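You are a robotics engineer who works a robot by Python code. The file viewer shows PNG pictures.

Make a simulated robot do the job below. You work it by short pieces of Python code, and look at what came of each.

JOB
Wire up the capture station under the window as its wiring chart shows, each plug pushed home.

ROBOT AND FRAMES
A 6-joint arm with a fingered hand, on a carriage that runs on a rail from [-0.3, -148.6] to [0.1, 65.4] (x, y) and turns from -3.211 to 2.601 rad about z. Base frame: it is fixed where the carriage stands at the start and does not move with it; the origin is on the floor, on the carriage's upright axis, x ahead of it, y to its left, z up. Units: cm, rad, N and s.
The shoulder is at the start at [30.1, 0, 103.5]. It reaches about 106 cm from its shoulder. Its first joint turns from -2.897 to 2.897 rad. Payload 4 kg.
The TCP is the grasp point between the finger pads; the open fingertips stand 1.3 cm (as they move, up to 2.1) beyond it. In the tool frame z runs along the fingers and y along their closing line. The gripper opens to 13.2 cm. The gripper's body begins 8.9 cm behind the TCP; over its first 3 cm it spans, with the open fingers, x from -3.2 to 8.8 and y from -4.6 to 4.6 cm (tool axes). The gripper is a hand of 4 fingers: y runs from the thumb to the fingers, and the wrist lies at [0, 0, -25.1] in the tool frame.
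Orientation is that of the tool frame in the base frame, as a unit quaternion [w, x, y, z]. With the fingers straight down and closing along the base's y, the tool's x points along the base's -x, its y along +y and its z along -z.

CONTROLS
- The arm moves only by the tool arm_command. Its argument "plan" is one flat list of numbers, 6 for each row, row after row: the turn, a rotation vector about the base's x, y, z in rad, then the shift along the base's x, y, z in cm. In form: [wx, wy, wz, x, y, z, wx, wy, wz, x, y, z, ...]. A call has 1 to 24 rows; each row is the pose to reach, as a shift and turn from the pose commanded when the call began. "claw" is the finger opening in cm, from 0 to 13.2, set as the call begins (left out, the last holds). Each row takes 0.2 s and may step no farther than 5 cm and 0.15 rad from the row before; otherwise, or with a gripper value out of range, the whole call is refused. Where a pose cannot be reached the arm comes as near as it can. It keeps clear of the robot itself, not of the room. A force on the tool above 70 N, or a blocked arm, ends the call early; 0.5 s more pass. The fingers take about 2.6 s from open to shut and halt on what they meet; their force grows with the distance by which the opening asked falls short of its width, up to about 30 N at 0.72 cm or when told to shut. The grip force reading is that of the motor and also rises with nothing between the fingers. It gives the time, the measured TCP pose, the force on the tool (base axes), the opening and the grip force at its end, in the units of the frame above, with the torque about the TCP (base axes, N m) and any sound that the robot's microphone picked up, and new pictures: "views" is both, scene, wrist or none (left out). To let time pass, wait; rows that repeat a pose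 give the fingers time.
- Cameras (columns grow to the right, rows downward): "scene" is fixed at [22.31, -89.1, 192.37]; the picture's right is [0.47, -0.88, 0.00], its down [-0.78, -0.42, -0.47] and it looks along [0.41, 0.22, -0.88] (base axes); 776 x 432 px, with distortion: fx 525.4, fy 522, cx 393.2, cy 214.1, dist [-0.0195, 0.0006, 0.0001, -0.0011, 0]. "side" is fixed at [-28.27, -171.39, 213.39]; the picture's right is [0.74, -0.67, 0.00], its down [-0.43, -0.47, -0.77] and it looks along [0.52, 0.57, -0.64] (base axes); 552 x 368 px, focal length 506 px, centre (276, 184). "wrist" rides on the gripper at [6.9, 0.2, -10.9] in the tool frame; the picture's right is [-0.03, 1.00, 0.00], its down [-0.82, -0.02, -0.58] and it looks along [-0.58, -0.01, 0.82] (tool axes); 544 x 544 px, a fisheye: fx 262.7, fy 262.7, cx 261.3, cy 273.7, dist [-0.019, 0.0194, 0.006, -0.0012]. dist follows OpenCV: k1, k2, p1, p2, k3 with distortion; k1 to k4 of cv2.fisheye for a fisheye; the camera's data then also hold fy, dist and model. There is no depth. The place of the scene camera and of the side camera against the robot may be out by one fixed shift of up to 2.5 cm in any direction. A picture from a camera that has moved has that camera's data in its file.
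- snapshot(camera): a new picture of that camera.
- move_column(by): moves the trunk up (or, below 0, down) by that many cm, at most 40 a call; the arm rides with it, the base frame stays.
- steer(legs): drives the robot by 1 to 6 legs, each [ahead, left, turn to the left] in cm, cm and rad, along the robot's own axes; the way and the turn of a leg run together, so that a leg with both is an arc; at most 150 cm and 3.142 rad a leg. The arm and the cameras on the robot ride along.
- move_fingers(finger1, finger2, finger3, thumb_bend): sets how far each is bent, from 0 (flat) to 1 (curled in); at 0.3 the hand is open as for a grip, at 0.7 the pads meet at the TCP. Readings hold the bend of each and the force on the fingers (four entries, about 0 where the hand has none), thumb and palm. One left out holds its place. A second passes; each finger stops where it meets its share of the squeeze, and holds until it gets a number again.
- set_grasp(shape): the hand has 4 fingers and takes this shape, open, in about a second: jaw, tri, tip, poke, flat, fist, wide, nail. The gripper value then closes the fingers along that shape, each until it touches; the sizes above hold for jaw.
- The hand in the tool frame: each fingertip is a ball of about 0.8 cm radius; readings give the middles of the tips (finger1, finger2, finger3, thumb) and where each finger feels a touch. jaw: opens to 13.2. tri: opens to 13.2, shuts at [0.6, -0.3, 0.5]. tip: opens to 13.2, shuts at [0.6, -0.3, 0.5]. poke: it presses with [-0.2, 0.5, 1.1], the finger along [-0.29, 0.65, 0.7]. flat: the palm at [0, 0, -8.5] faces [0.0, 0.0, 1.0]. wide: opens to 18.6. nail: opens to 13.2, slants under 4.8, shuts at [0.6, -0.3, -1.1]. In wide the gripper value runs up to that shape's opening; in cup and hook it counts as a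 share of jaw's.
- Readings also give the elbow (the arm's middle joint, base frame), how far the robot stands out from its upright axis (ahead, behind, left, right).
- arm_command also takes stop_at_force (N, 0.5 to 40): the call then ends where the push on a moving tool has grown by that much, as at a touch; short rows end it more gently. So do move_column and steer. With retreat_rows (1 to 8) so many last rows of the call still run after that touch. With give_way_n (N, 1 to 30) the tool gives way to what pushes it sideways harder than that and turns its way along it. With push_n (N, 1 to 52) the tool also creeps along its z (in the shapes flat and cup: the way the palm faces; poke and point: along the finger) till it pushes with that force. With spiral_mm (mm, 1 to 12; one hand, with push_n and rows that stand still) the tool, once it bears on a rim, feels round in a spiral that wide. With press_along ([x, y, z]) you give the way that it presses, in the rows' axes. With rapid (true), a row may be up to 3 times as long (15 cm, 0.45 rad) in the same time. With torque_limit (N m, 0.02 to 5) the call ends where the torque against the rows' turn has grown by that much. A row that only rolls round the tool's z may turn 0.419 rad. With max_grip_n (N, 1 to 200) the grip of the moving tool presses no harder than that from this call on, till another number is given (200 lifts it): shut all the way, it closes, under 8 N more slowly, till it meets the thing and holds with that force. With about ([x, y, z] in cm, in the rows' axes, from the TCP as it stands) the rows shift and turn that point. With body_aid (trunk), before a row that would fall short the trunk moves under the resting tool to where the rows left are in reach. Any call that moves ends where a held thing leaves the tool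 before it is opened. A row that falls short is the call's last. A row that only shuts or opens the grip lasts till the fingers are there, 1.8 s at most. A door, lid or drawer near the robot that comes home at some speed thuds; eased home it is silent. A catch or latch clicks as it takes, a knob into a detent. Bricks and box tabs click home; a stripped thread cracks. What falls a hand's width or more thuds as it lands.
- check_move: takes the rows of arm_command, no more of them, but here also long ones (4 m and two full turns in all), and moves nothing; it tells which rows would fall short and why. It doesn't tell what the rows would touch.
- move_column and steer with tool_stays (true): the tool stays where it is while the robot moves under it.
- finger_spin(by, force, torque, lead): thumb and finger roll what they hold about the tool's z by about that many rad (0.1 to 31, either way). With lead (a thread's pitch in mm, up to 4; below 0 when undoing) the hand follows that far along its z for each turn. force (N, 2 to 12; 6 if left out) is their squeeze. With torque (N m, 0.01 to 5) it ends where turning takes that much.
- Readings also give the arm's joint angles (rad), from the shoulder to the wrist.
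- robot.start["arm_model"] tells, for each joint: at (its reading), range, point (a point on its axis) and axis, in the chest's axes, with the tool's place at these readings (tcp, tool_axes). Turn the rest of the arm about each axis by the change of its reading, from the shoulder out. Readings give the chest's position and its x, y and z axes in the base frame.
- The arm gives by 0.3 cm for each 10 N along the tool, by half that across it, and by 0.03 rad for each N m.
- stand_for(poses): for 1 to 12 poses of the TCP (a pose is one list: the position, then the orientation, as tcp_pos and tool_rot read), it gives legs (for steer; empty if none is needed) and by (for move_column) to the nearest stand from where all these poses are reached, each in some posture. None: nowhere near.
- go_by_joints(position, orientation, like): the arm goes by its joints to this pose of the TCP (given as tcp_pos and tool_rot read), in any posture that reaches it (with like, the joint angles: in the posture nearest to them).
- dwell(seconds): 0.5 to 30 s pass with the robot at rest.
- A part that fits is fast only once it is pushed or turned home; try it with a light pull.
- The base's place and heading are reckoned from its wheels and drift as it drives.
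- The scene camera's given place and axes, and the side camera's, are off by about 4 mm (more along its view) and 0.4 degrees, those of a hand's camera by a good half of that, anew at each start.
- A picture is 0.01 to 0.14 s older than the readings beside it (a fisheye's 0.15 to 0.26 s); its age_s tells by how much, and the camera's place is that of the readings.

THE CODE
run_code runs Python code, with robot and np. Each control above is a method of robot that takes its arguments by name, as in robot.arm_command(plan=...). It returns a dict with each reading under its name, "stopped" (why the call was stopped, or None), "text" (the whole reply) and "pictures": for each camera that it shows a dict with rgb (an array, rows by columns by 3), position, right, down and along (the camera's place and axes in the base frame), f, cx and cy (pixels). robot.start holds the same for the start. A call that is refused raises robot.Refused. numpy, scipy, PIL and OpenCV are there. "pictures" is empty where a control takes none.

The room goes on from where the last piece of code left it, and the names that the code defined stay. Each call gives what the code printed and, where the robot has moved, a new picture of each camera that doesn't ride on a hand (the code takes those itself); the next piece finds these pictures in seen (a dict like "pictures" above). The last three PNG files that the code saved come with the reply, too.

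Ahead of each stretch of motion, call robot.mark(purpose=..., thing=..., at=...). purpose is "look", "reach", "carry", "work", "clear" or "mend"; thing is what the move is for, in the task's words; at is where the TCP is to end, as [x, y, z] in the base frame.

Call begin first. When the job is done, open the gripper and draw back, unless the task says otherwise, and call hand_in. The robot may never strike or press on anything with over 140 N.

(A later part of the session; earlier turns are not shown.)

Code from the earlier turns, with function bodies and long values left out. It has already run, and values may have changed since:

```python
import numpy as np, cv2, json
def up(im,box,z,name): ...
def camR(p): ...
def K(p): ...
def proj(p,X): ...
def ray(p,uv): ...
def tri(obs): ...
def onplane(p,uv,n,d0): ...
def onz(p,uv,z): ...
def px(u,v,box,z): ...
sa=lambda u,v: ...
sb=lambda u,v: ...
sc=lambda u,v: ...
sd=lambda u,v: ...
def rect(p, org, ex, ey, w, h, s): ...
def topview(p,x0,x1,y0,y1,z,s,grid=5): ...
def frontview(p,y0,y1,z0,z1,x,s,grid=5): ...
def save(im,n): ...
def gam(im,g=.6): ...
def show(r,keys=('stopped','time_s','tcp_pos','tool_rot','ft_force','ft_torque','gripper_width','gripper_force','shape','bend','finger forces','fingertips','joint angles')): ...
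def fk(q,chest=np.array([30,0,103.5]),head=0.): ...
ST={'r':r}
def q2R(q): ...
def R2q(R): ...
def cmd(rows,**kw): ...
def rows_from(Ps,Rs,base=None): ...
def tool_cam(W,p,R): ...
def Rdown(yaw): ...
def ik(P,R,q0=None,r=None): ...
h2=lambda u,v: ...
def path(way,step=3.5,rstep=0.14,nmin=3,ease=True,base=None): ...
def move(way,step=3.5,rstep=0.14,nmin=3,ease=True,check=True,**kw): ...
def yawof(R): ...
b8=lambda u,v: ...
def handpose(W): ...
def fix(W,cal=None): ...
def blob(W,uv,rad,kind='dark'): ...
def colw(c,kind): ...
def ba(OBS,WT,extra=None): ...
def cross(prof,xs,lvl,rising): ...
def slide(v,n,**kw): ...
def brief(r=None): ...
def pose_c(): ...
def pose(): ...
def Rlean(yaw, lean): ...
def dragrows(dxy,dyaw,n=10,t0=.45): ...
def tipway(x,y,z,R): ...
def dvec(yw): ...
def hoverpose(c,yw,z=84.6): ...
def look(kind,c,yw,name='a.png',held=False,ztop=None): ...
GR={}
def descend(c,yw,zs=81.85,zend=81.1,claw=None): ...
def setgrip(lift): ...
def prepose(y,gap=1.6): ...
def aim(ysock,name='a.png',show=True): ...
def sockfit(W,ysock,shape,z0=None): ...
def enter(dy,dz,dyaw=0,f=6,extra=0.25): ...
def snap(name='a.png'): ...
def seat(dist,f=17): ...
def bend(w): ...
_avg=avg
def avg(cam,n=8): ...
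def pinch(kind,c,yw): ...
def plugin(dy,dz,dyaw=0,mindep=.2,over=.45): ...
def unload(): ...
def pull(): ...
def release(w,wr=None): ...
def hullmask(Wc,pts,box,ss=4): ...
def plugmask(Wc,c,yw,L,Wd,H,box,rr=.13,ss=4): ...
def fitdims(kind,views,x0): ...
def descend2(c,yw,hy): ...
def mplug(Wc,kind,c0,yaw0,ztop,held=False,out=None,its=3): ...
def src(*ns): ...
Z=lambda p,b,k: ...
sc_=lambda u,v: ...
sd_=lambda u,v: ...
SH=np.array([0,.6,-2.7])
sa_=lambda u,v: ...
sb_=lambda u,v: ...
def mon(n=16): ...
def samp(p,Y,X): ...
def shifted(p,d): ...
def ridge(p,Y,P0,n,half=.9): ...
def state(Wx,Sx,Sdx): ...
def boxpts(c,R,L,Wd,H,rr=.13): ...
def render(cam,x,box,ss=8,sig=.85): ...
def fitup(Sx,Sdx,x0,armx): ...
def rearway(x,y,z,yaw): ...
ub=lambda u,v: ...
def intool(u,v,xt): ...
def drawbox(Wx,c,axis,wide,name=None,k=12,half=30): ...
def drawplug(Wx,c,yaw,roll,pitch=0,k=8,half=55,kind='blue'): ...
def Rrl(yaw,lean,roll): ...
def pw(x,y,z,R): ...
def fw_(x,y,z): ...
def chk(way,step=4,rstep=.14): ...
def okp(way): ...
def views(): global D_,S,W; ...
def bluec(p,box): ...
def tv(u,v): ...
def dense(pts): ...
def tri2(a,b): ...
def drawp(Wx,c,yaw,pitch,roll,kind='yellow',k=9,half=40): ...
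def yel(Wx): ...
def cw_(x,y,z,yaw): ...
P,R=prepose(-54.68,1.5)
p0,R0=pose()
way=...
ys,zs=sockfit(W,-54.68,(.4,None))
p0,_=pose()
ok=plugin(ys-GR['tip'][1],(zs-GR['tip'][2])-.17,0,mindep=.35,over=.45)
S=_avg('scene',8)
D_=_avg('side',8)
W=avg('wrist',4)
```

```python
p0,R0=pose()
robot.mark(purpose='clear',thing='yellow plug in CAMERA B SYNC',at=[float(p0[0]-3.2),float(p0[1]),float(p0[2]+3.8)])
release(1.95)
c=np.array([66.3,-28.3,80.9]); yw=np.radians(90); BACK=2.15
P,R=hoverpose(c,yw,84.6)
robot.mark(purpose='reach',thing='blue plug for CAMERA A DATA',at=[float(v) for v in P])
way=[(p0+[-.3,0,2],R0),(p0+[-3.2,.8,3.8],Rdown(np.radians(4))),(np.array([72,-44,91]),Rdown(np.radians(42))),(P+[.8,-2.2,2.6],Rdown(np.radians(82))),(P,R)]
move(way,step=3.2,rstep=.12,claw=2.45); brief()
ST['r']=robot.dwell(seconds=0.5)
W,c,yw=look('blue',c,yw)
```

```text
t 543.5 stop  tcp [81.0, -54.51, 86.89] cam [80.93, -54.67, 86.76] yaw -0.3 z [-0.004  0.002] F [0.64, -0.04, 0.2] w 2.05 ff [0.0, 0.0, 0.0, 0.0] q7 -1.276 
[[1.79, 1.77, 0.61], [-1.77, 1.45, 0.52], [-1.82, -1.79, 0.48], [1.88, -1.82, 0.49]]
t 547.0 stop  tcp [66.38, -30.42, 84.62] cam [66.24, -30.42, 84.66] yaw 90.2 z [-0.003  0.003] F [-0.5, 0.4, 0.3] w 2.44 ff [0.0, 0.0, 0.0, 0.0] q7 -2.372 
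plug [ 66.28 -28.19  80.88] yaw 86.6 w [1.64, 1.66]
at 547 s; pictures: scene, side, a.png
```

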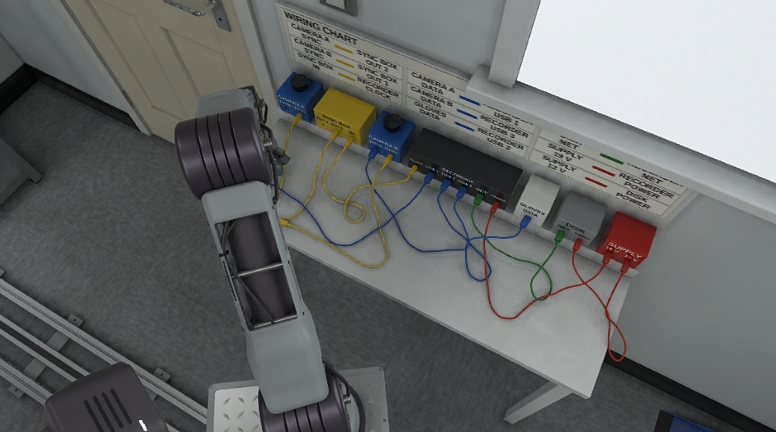

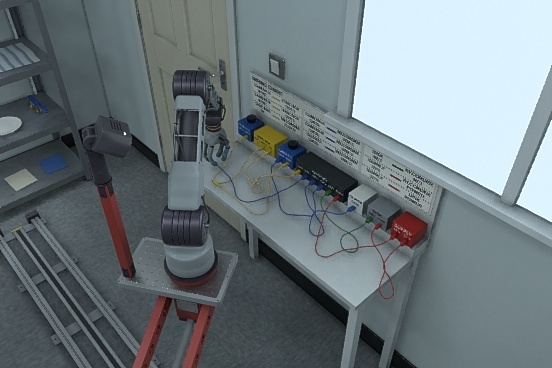

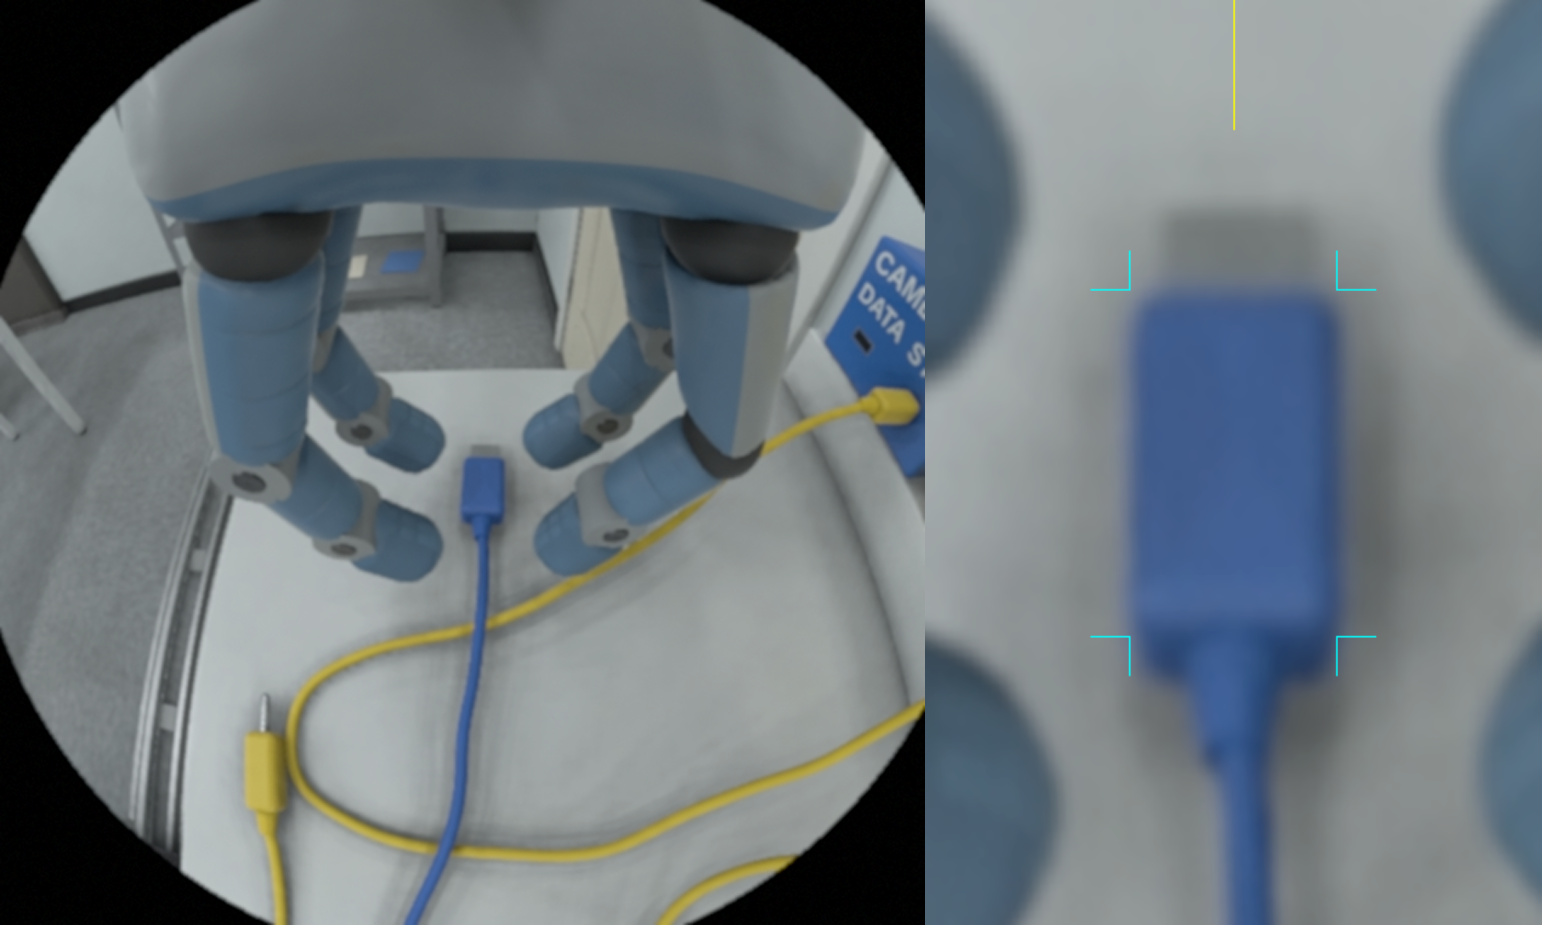

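```python
Wmap=W
descend(c,yw); unload(); ok=pinch('blue',c,yw) if pose()[0][2]<81.58 else None; print(ok)
save(gam(topview(fix(Wmap),54,76,-48,-24,80.3,45,grid=2),.7),'a.png')
```

```text
t 550.7 stop stopped in row 14: the force on the tool changed by as much  tcp [66.09, -30.35, 81.41] cam [66.06, -30.3, 81.41] yaw 86.6 z [ 0.001 -0.004] F [0.4, -0.3, 1.0] w 2.45 ff [0.0, 0.3, 0.0, 0.0] q7 -2.297 
touch None
t 551.6 stop  tcp [66.09, -30.35, 81.4] cam [66.06, -30.29, 81.4] yaw 86.6 z [ 0.001 -0.004] F [-0.38, 0.02, 0.16] w 2.58 ff [0.0, 9.2, 9.2, 0.1] q7 -2.295 
[[1.77, 2.04, 0.44], [-1.81, 1.36, 0.34], [-1.78, -1.27, 0.4], [1.76, -1.99, 0.5]] [None, [-1.82, 0.95, 0.34], [-1.79, -0.89, 0.27], None]
before [-2.17 -0.14  0.52] dyaw 0.2 after [-2.32  0.03  0.52] dyaw 0.4 [1.62, 1.65]
zpick 81.40 lift 0.16
grip [-2.17  0.03  0.36] zaxis 0.81 dyaw 0.3
True
at 552 s; pictures: scene, side, c.png, a.png
```

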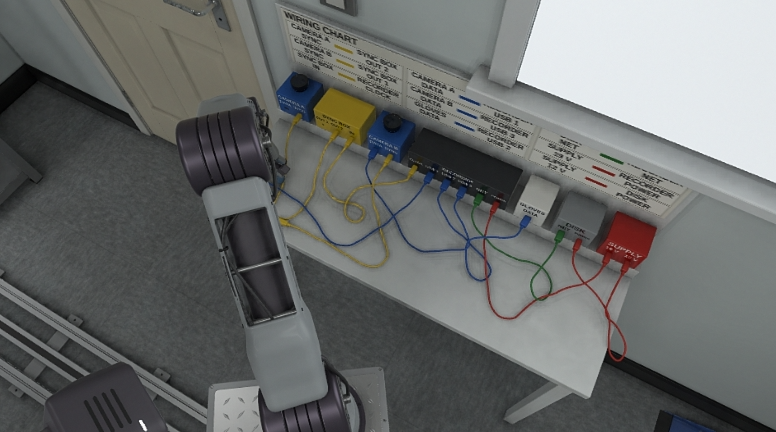

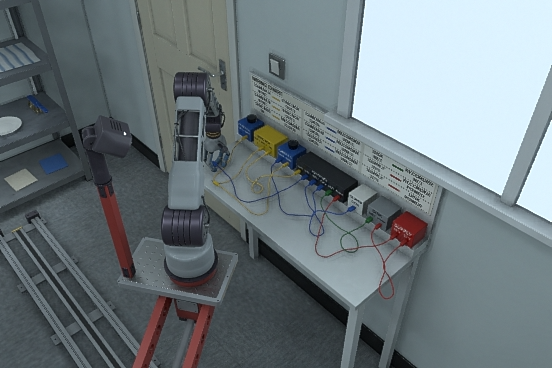

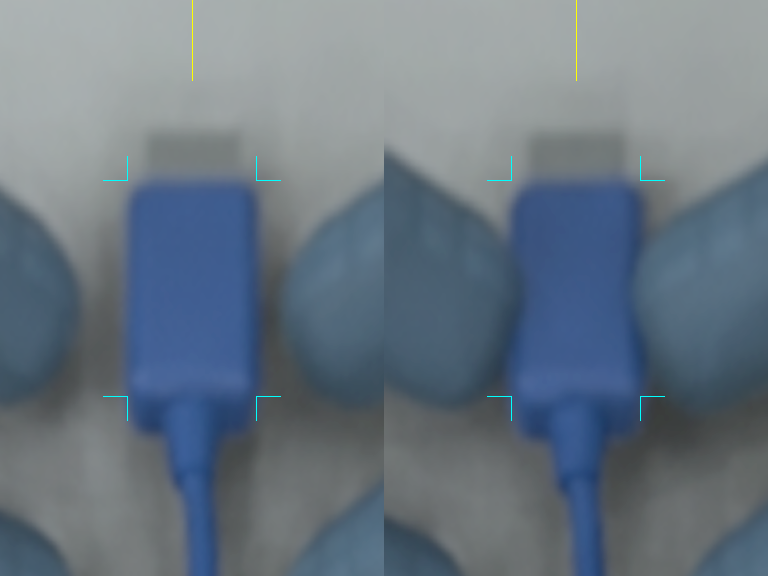

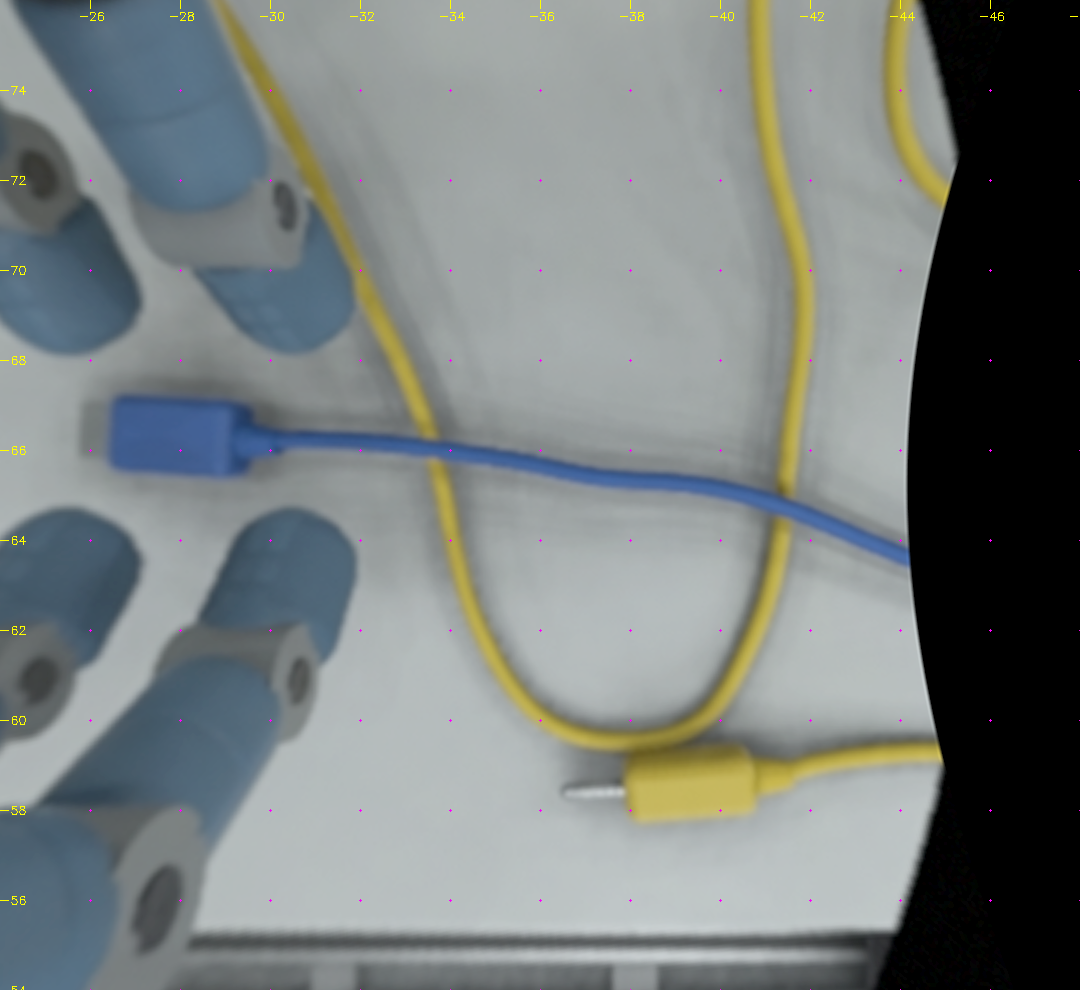

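```python
P,R=prepose(-24.45,1.8); p0,R0=pose(); print(P)
robot.mark(purpose='carry',thing='blue plug to CAMERA A DATA',at=[float(v) for v in P])
way=[(p0+[0.1,0,2.2],R0),(np.array([68.3,-29.6,89.5]),Rdown(np.radians(66))),(np.array([72.8,-27.0,91.3]),Rdown(np.radians(30))),(np.array([75.8,-24.9,88.6]),Rdown(np.radians(6))),(P+[-1.0,0,0.1],R),(P,R)]
move(way,step=1.9,rstep=.11); brief()
ST['r']=robot.dwell(seconds=0.5)
W=aim(-24.45); ys,zs=sockfit(W,-24.45,(1.3,.55))
```

```text
[ 78.26061267 -24.47072566  86.94642173]
t 555.3 stop  tcp [78.37, -24.48, 87.04] cam [78.33, -24.42, 86.8] yaw -0.5 z [ 0.002 -0.   ] F [0.0, -0.4, 0.4] w 2.58 ff [0.0, 9.3, 9.2, 0.1] q7 -0.841 
in tool [-2.25  0.    0.37] was [-2.17  0.03  0.36] plug yaw 1.0 [1.6, 1.6]
tip [ 82.98 -24.42  86.11] hand [ 78.31 -24.45  86.92] [ 78.31 -24.45  86.92]
socket y -24.45 z(on XF) 86.30 score 1529
at 556 s; pictures: scene, side, a.png, b.png
```

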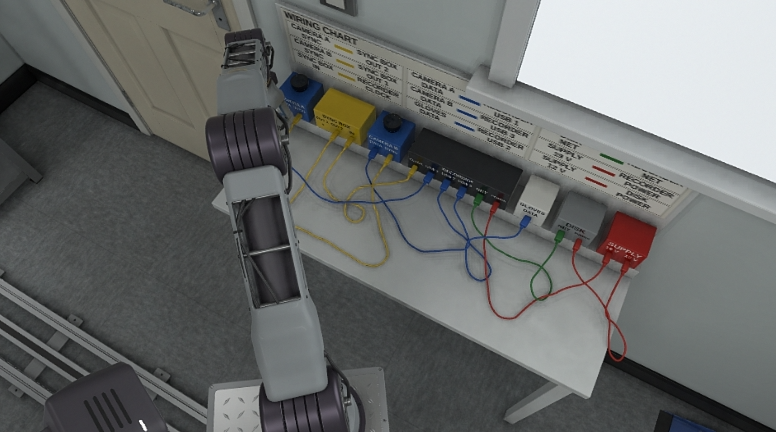

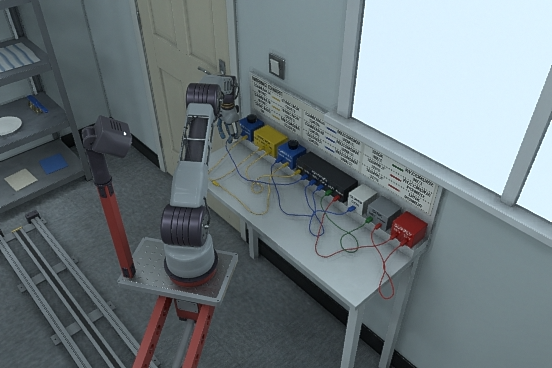

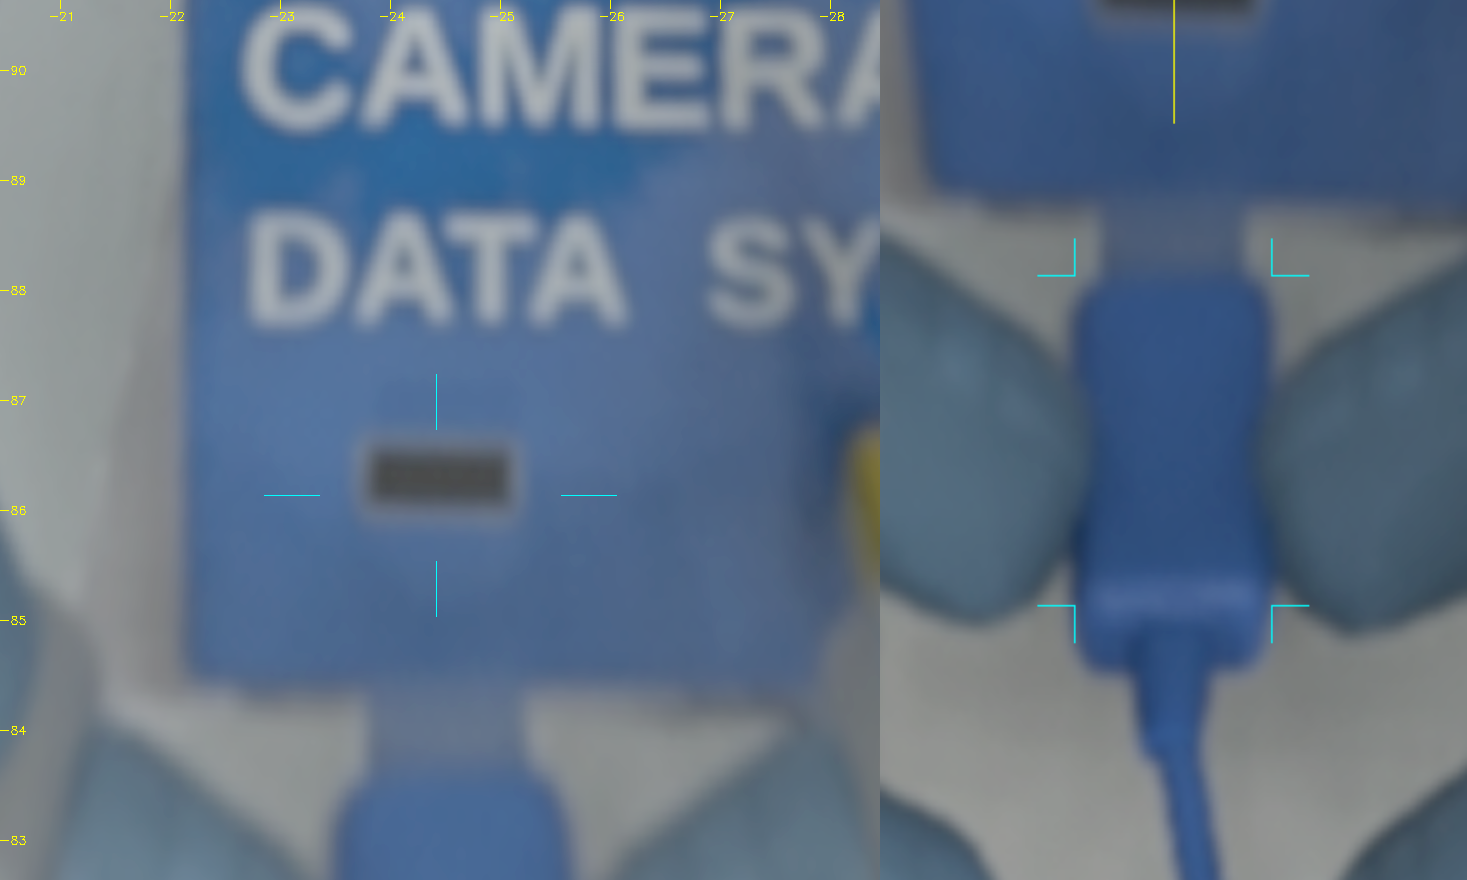

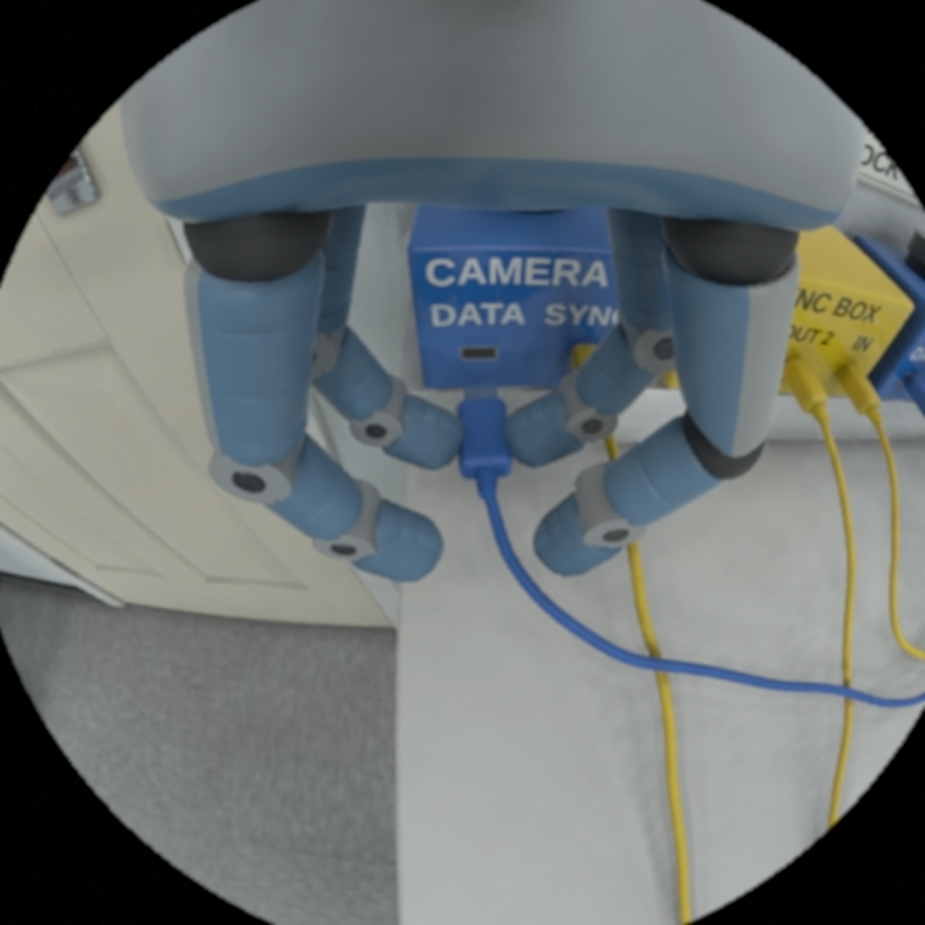

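```python
p0,_=pose()
robot.mark(purpose='work',thing='blue plug into CAMERA A DATA',at=[float(p0[0]+2.8),float(p0[1]),float(p0[2])])
dep=enter(ys-GR['tip'][1],0.08,-0.012); W=snap('a.png'); ok=False
if ST['r'].get('heard'): ok=True
elif dep>.3:
    r=slide([1.07-dep+.55,0,-.12],10,stop_at_force=16); brief(); W=snap('b.png'); ok=bool(r.get('heard'))
if ok: print('pull',pull())
```

```text
t 559.2 stop stopped in row 13: the force on the tool changed by as much  tcp [80.3, -24.44, 86.94] cam [80.48, -24.37, 86.99] yaw -1.4 z [-0.    -0.002] F [-3.7, 0.8, -0.9] w 2.58 ff [0.0, 9.8, 9.8, 0.0] q7 -0.845 
gap was 1.67 depth 0.41 of 1.07
t 561.5 stop  tcp [81.31, -24.39, 87.03] cam [81.28, -24.46, 86.85] yaw -1.3 z [0. 0.] F [-9.3, 0.9, 0.8] w 2.58 ff [0.1, 10.4, 9.6, 0.0] q7 -0.855 HEARD snap
t 562.4 stop  tcp [81.3, -24.51, 86.91] cam [81.24, -24.47, 87.04] yaw -1.3 z [ 0.002 -0.   ] F [1.65, 1.33, -1.03] w 2.58 ff [0.0, 10.4, 9.3, 0.1] q7 -0.853 
pull 1.65
at 562 s; pictures: scene, side, a.png, b.png
```

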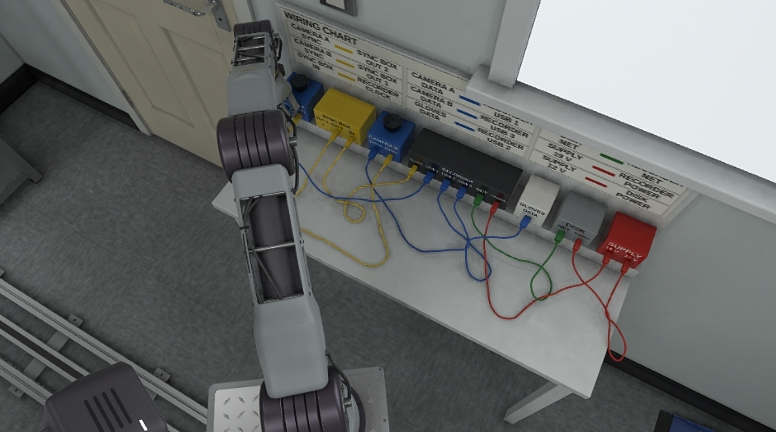

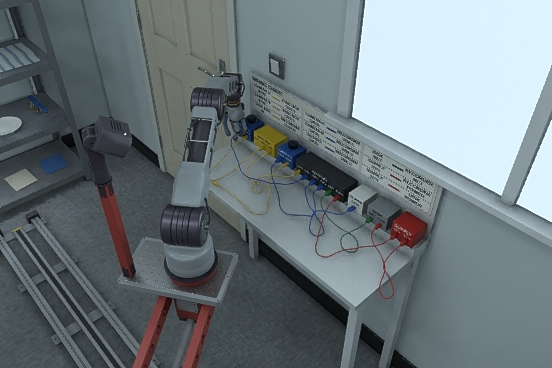

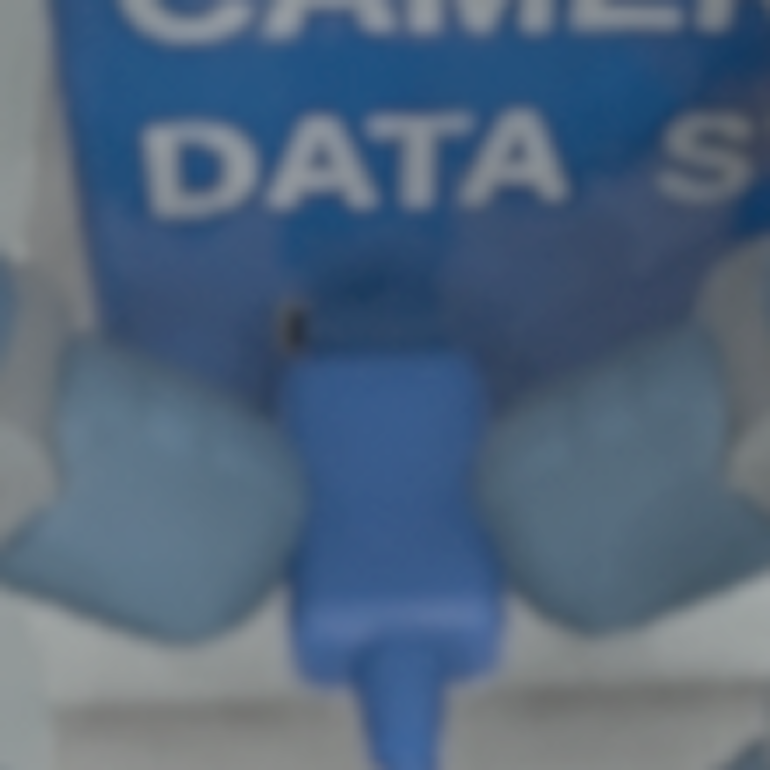

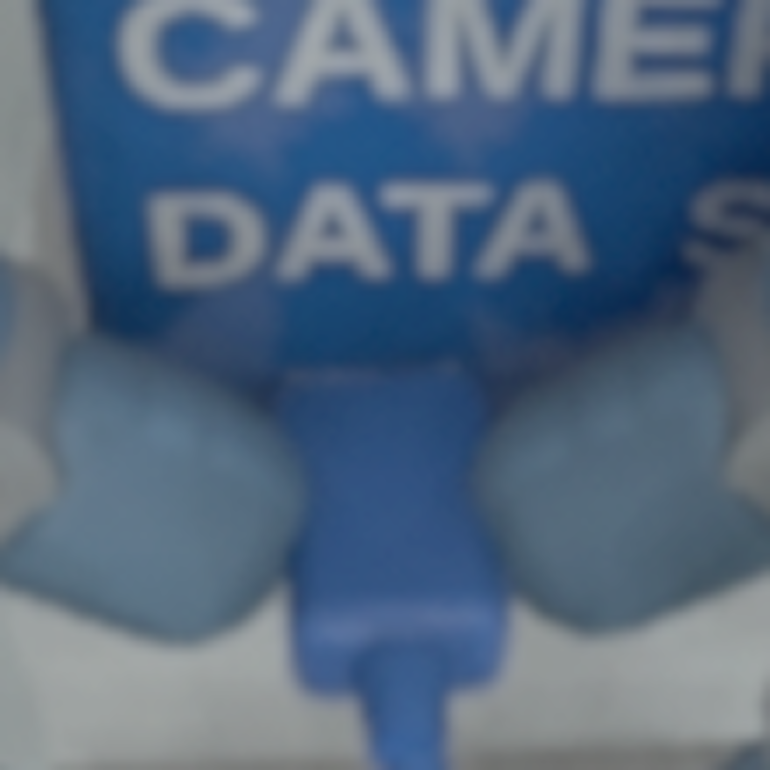

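```python
p0,R0=pose()
robot.mark(purpose='clear',thing='blue plug in CAMERA A DATA',at=[float(p0[0]-3.2),float(p0[1]),float(p0[2]+3.8)])
release(2.05)
c=np.array([58.85,-39.3,81.1]); yw=np.radians(94); BACK=2.25
P,R=hoverpose(c-2.4*dvec(yw),yw,84.6)
robot.mark(purpose='reach',thing='yellow plug for SYNC BOX OUT 1',at=[float(v) for v in P])
way=[(p0+[-.3,0,2],R0),(p0+[-3.2,-.8,3.8],Rdown(np.radians(4))),(np.array([69,-33,91]),Rdown(np.radians(45))),(P+[1.6,1.6,2.6],Rdown(np.radians(86))),(P,R)]
move(way,step=3.2,rstep=.12,claw=2.0); brief()
ST['r']=robot.dwell(seconds=0.5)
W,c,yw=look('yellow',c,yw); Wmap=W
save(gam(topview(fix(Wmap),54,68,-50,-32,80.3,60,grid=1),.7),'b.png')
```

```text
t 563.6 stop  tcp [81.03, -24.46, 87.04] cam [81.07, -24.47, 86.98] yaw -1.4 z [0. 0.] F [0.72, 0.24, -0.4] w 2.58 ff [0.0, 0.0, 0.1, 0.1] q7 -0.85 
[[1.77, 2.04, 0.44], [-1.82, 1.98, 0.48], [-1.72, -2.1, 0.54], [1.76, -1.99, 0.5]]
t 567.1 stop  tcp [59.27, -43.98, 84.52] cam [59.28, -43.88, 84.51] yaw 93.8 z [ 0.003 -0.006] F [0.2, 0.7, 0.4] w 1.94 ff [0.0, 0.1, 0.1, 0.1] q7 -2.522 
plug [ 58.69 -39.07  81.1 ] yaw 98.2 w [1.12, 1.16]
at 568 s; pictures: scene, side, a.png, b.png
```

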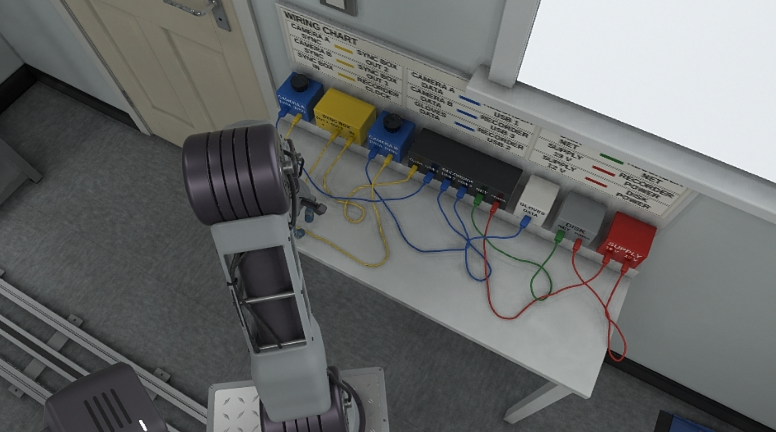

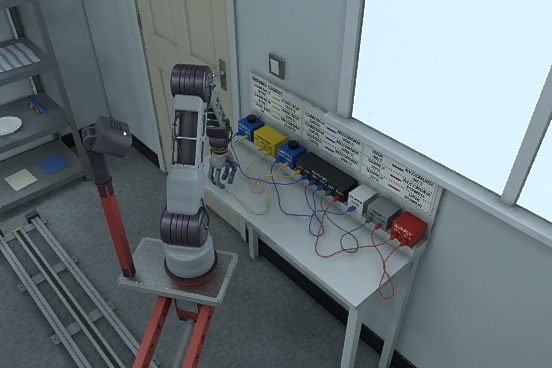

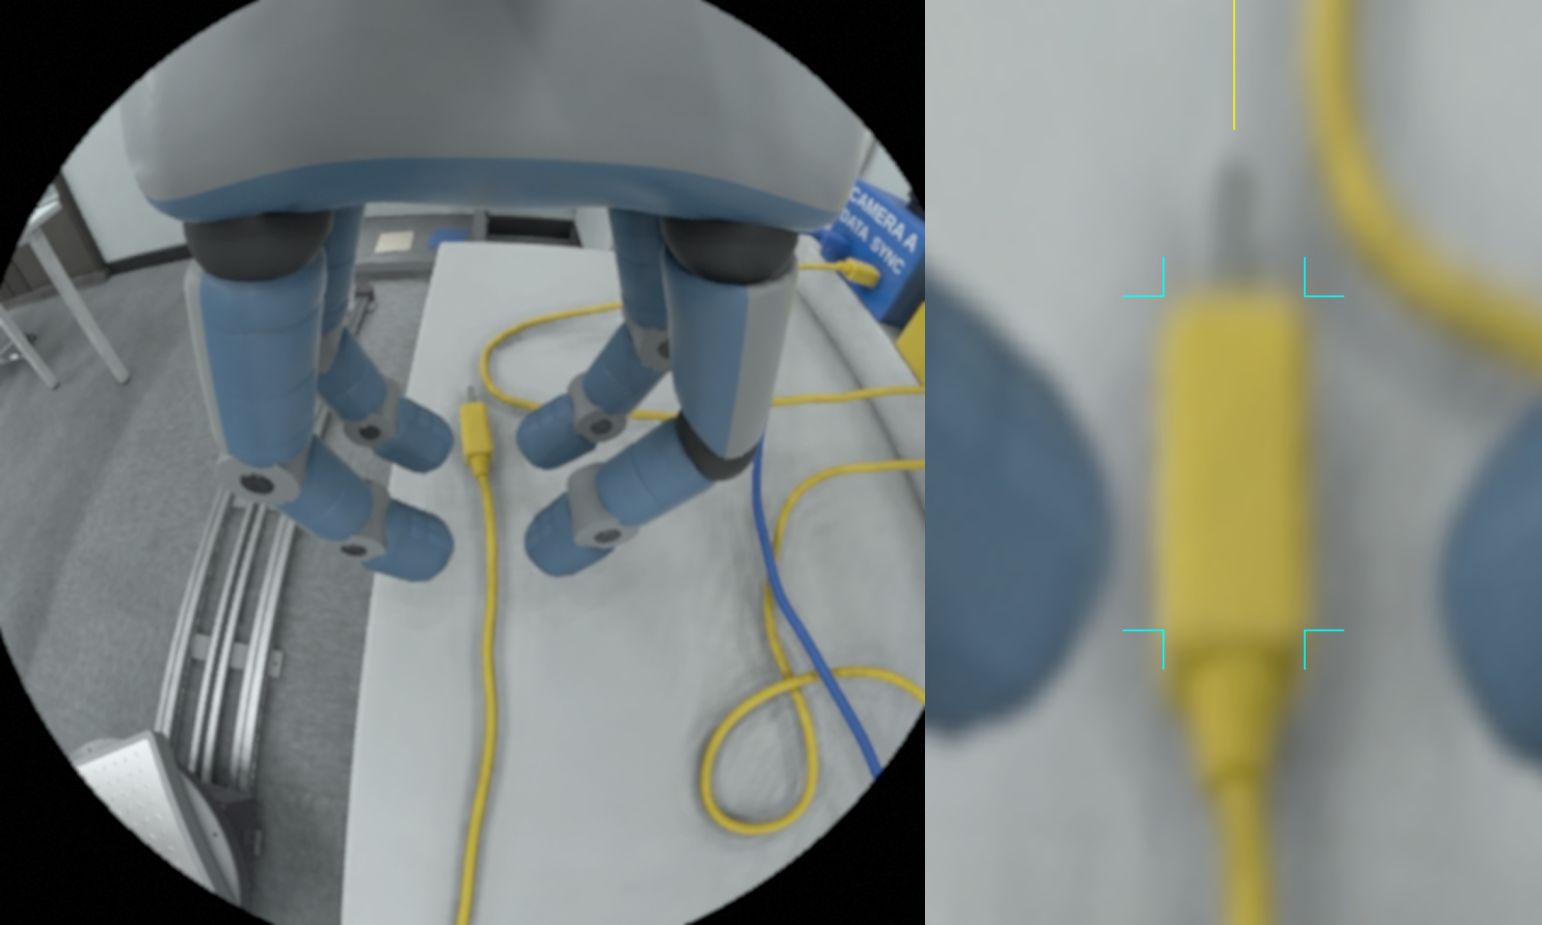

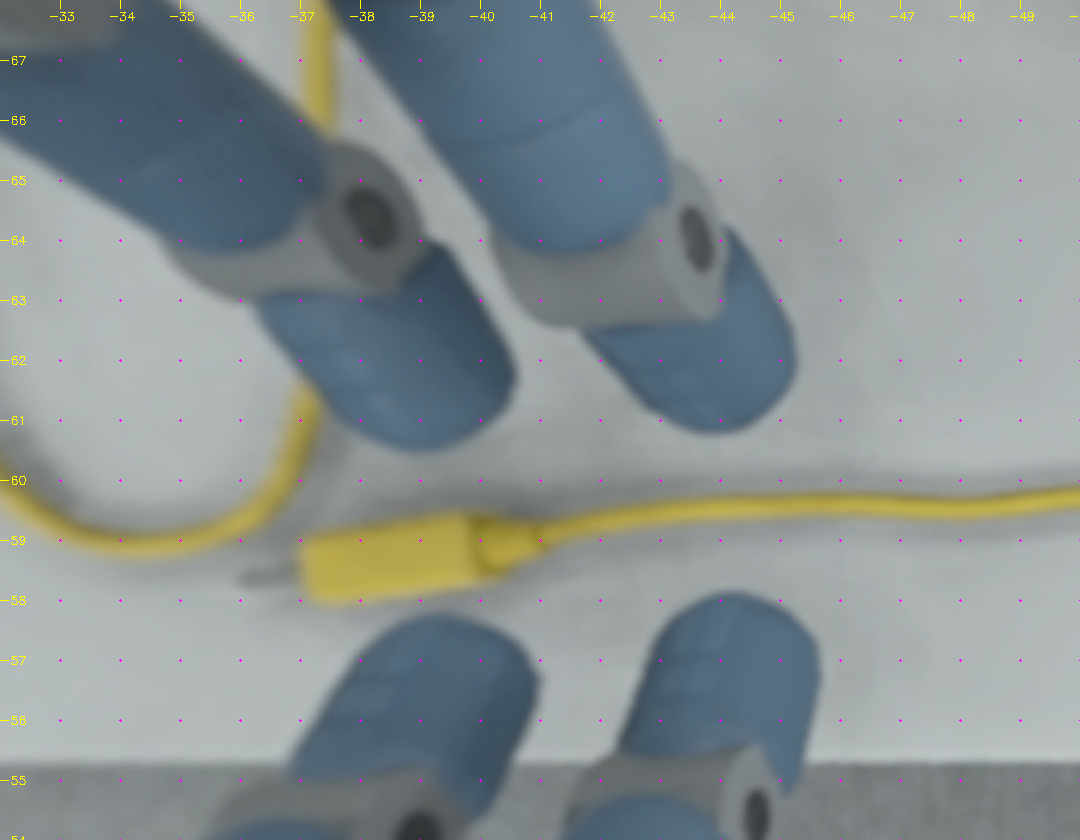

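```python
descend(c,yw); unload(); ok=pinch('yellow',c,yw) if pose()[0][2]<81.6 else None; print(ok)
```

```text
t 571.5 stop stopped in row 16: the force on the tool changed by as much  tcp [58.87, -41.33, 81.48] cam [58.77, -41.4, 81.49] yaw 98.0 z [-0.002  0.004] F [0.2, 0.0, 0.3] w 2.04 ff [0.1, 0.2, 0.1, 0.1] q7 -2.573 
touch None
t 572.4 stop  tcp [58.88, -41.32, 81.48] cam [58.77, -41.4, 81.48] yaw 98.0 z [-0.002  0.004] F [-0.17, 0.2, 0.18] w 2.05 ff [0.0, 9.1, 9.3, 0.0] q7 -2.571 
[[1.79, 1.7, 0.54], [-1.74, 1.08, 0.24], [-1.77, -1.12, 0.29], [1.81, -1.8, 0.46]] [None, [-1.81, 0.64, 0.29], [-1.91, -0.57, 0.26], None]
before [-2.31 -0.04  0.4 ] dyaw 0.4 after [-2.47 -0.    0.4 ] dyaw 0.0 [1.12, 1.13]
zpick 81.48 lift 0.17
grip [-2.3   0.01  0.22] zaxis 0.76 dyaw 0.0
True
at 572 s; pictures: scene, side, c.png
```

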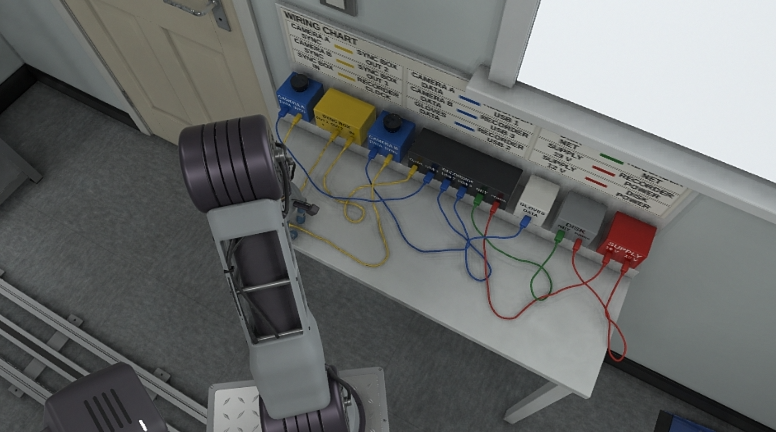

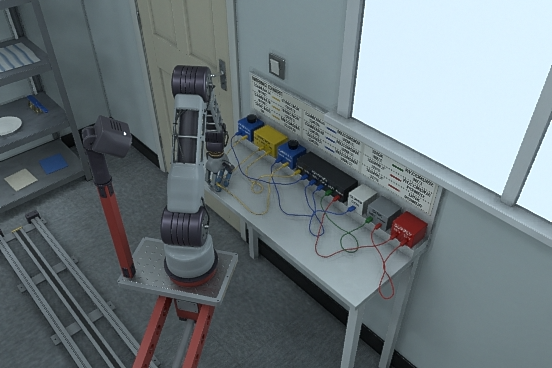

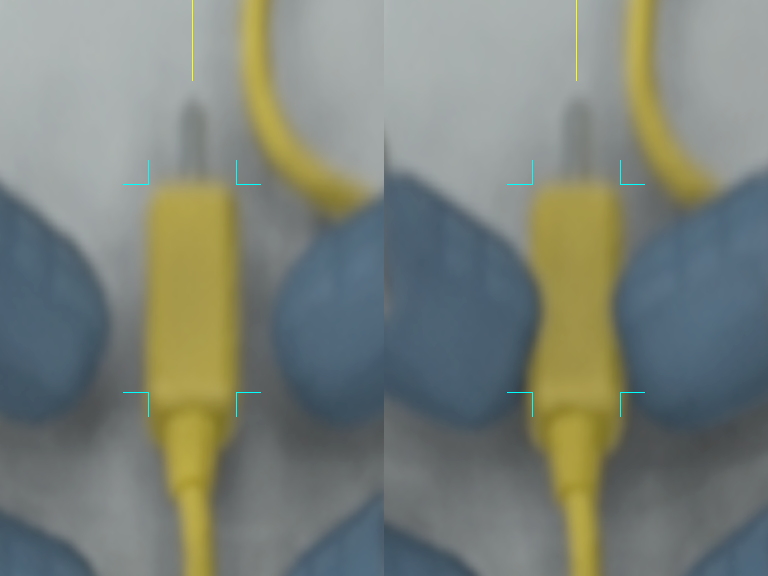

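```python
P,R=prepose(-35.45,1.5); p0,R0=pose(); print(P)
robot.mark(purpose='carry',thing='yellow plug to SYNC BOX OUT 1',at=[float(v) for v in P])
way=[(p0+[0.2,0.2,2.2],R0),(np.array([63.5,-39.3,87.8]),Rdown(np.radians(68))),(np.array([71.0,-36.6,89.0]),Rdown(np.radians(25))),(P+[-2.6,-0.1,0.7],Rdown(np.radians(4))),(P+[-1.0,0,0.05],R),(P,R)]
move(way,step=2.3,rstep=.115); brief()
ST['r']=robot.dwell(seconds=0.5)
W=aim(-35.45); ys,zs=sockfit(W,-35.45,(.4,None))
```

```text
[ 78.04720926 -35.45428041  86.90316984]
t 576.5 stop  tcp [78.09, -35.37, 86.81] cam [78.18, -35.37, 86.81] yaw 0.0 z [ 0.    -0.004] F [-0.1, -0.6, -0.1] w 2.08 ff [0.1, 9.7, 9.7, 0.1] q7 -0.974 
in tool [-2.31 -0.01  0.22] was [-2.3   0.01  0.22] plug yaw 0.3 [1.1, 1.11]
tip [ 83.27 -35.39  86.02] hand [ 78.16 -35.4   86.78] [ 78.16 -35.4   86.78]
socket y -35.35 z(on XF) 86.22 score 2585
at 577 s; pictures: scene, side, a.png, b.png
```

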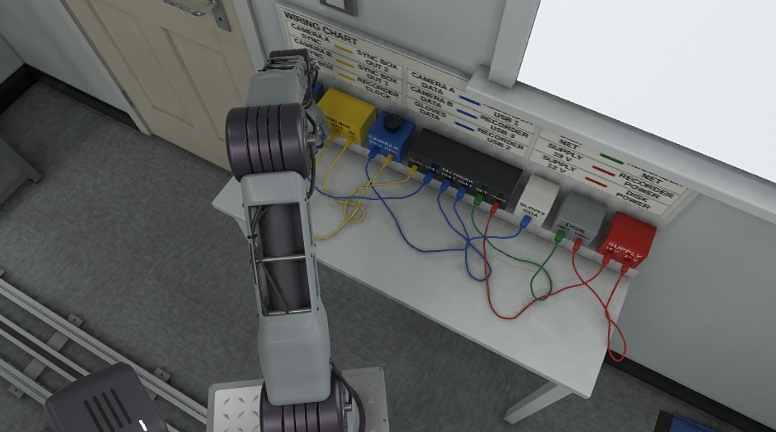

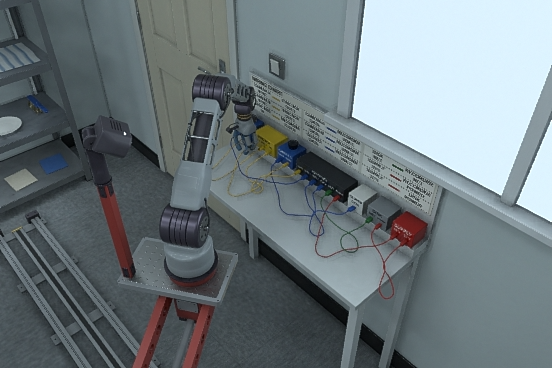

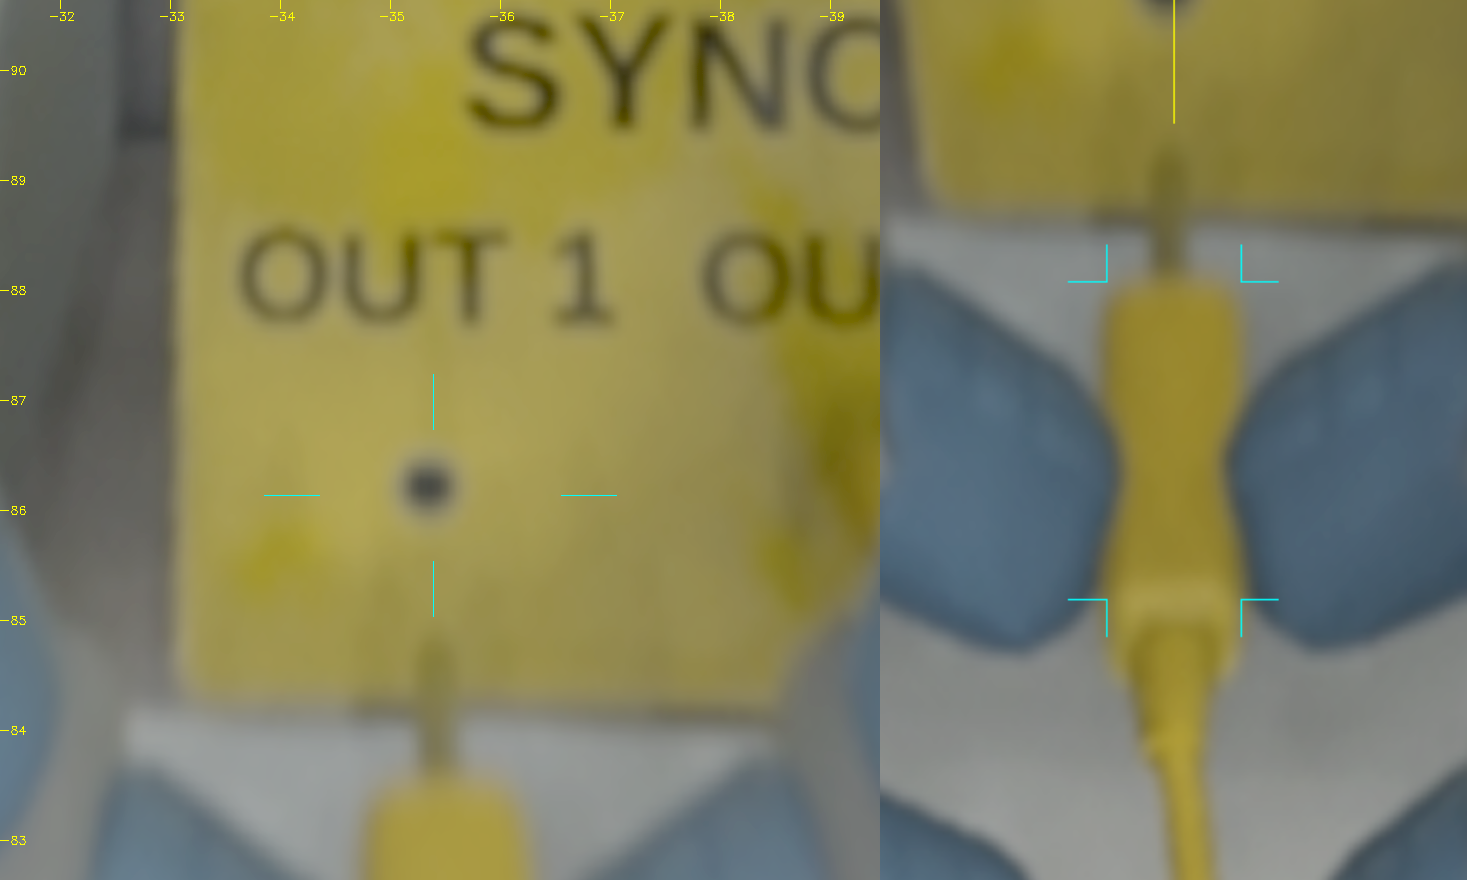

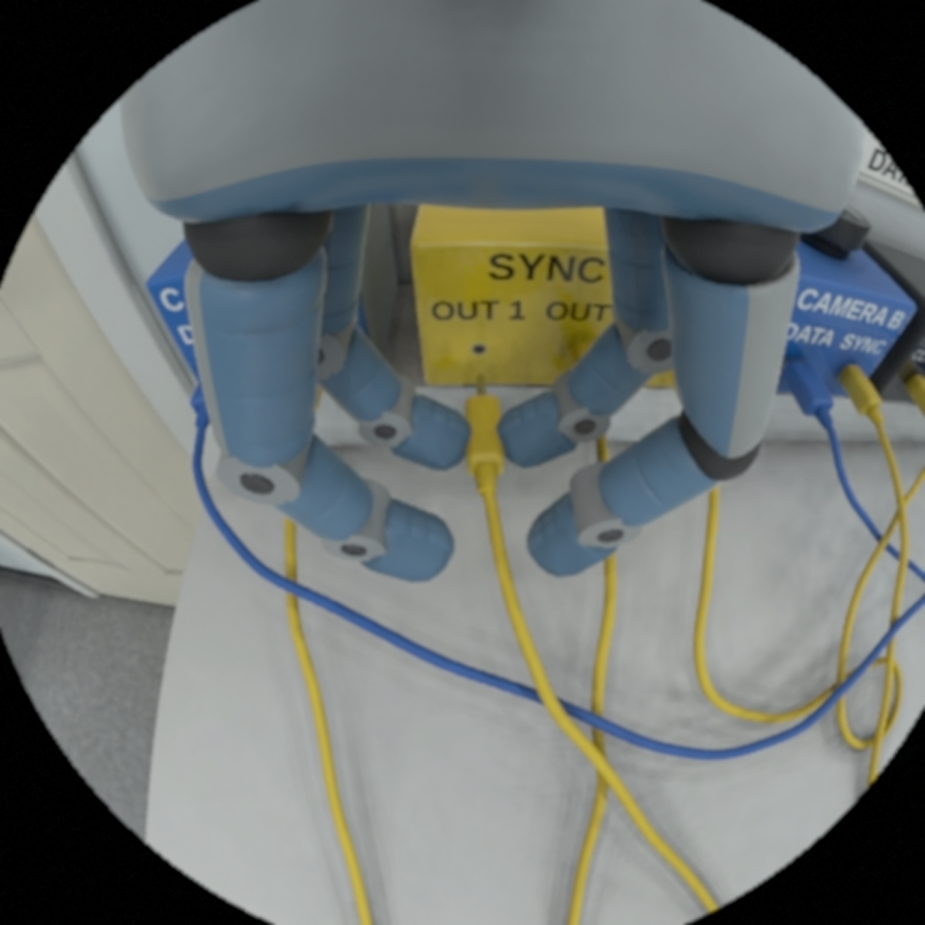

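```python
p0,_=pose()
robot.mark(purpose='work',thing='yellow plug into SYNC BOX OUT 1',at=[float(p0[0]+2.9),float(p0[1]),float(p0[2])])
ok=plugin(ys-GR['tip'][1],(zs-GR['tip'][2])-.17,0,mindep=.35,over=.45); print(ok)
```

```text
t 581.1 stop stopped in row 17: the force on the tool changed by as much  tcp [80.56, -35.46, 86.9] cam [80.69, -35.38, 86.71] yaw 0.1 z [ 0.    -0.004] F [-2.4, -0.2, -0.1] w 2.08 ff [0.1, 9.8, 9.7, 0.0] q7 -0.997 
gap was 1.38 depth 1.09 of 1.50
t 583.1 stop  tcp [81.22, -35.34, 86.87] cam [81.25, -35.3, 86.82] yaw 0.3 z [-0.004 -0.006] F [-11.2, 0.5, 0.4] w 2.08 ff [0.0, 10.3, 9.6, 0.1] q7 -1.004 HEARD snap
depth 1.70 [-11.2, 0.5, 0.4]
t 584.0 stop  tcp [81.11, -35.39, 86.93] cam [81.08, -35.36, 86.79] yaw 0.2 z [ 0.004 -0.004] F [3.13, 0.96, -1.25] w 2.08 ff [0.1, 10.4, 9.7, 0.1] q7 -1.0 
True
at 584 s; pictures: scene, side, a.png, b.png
```

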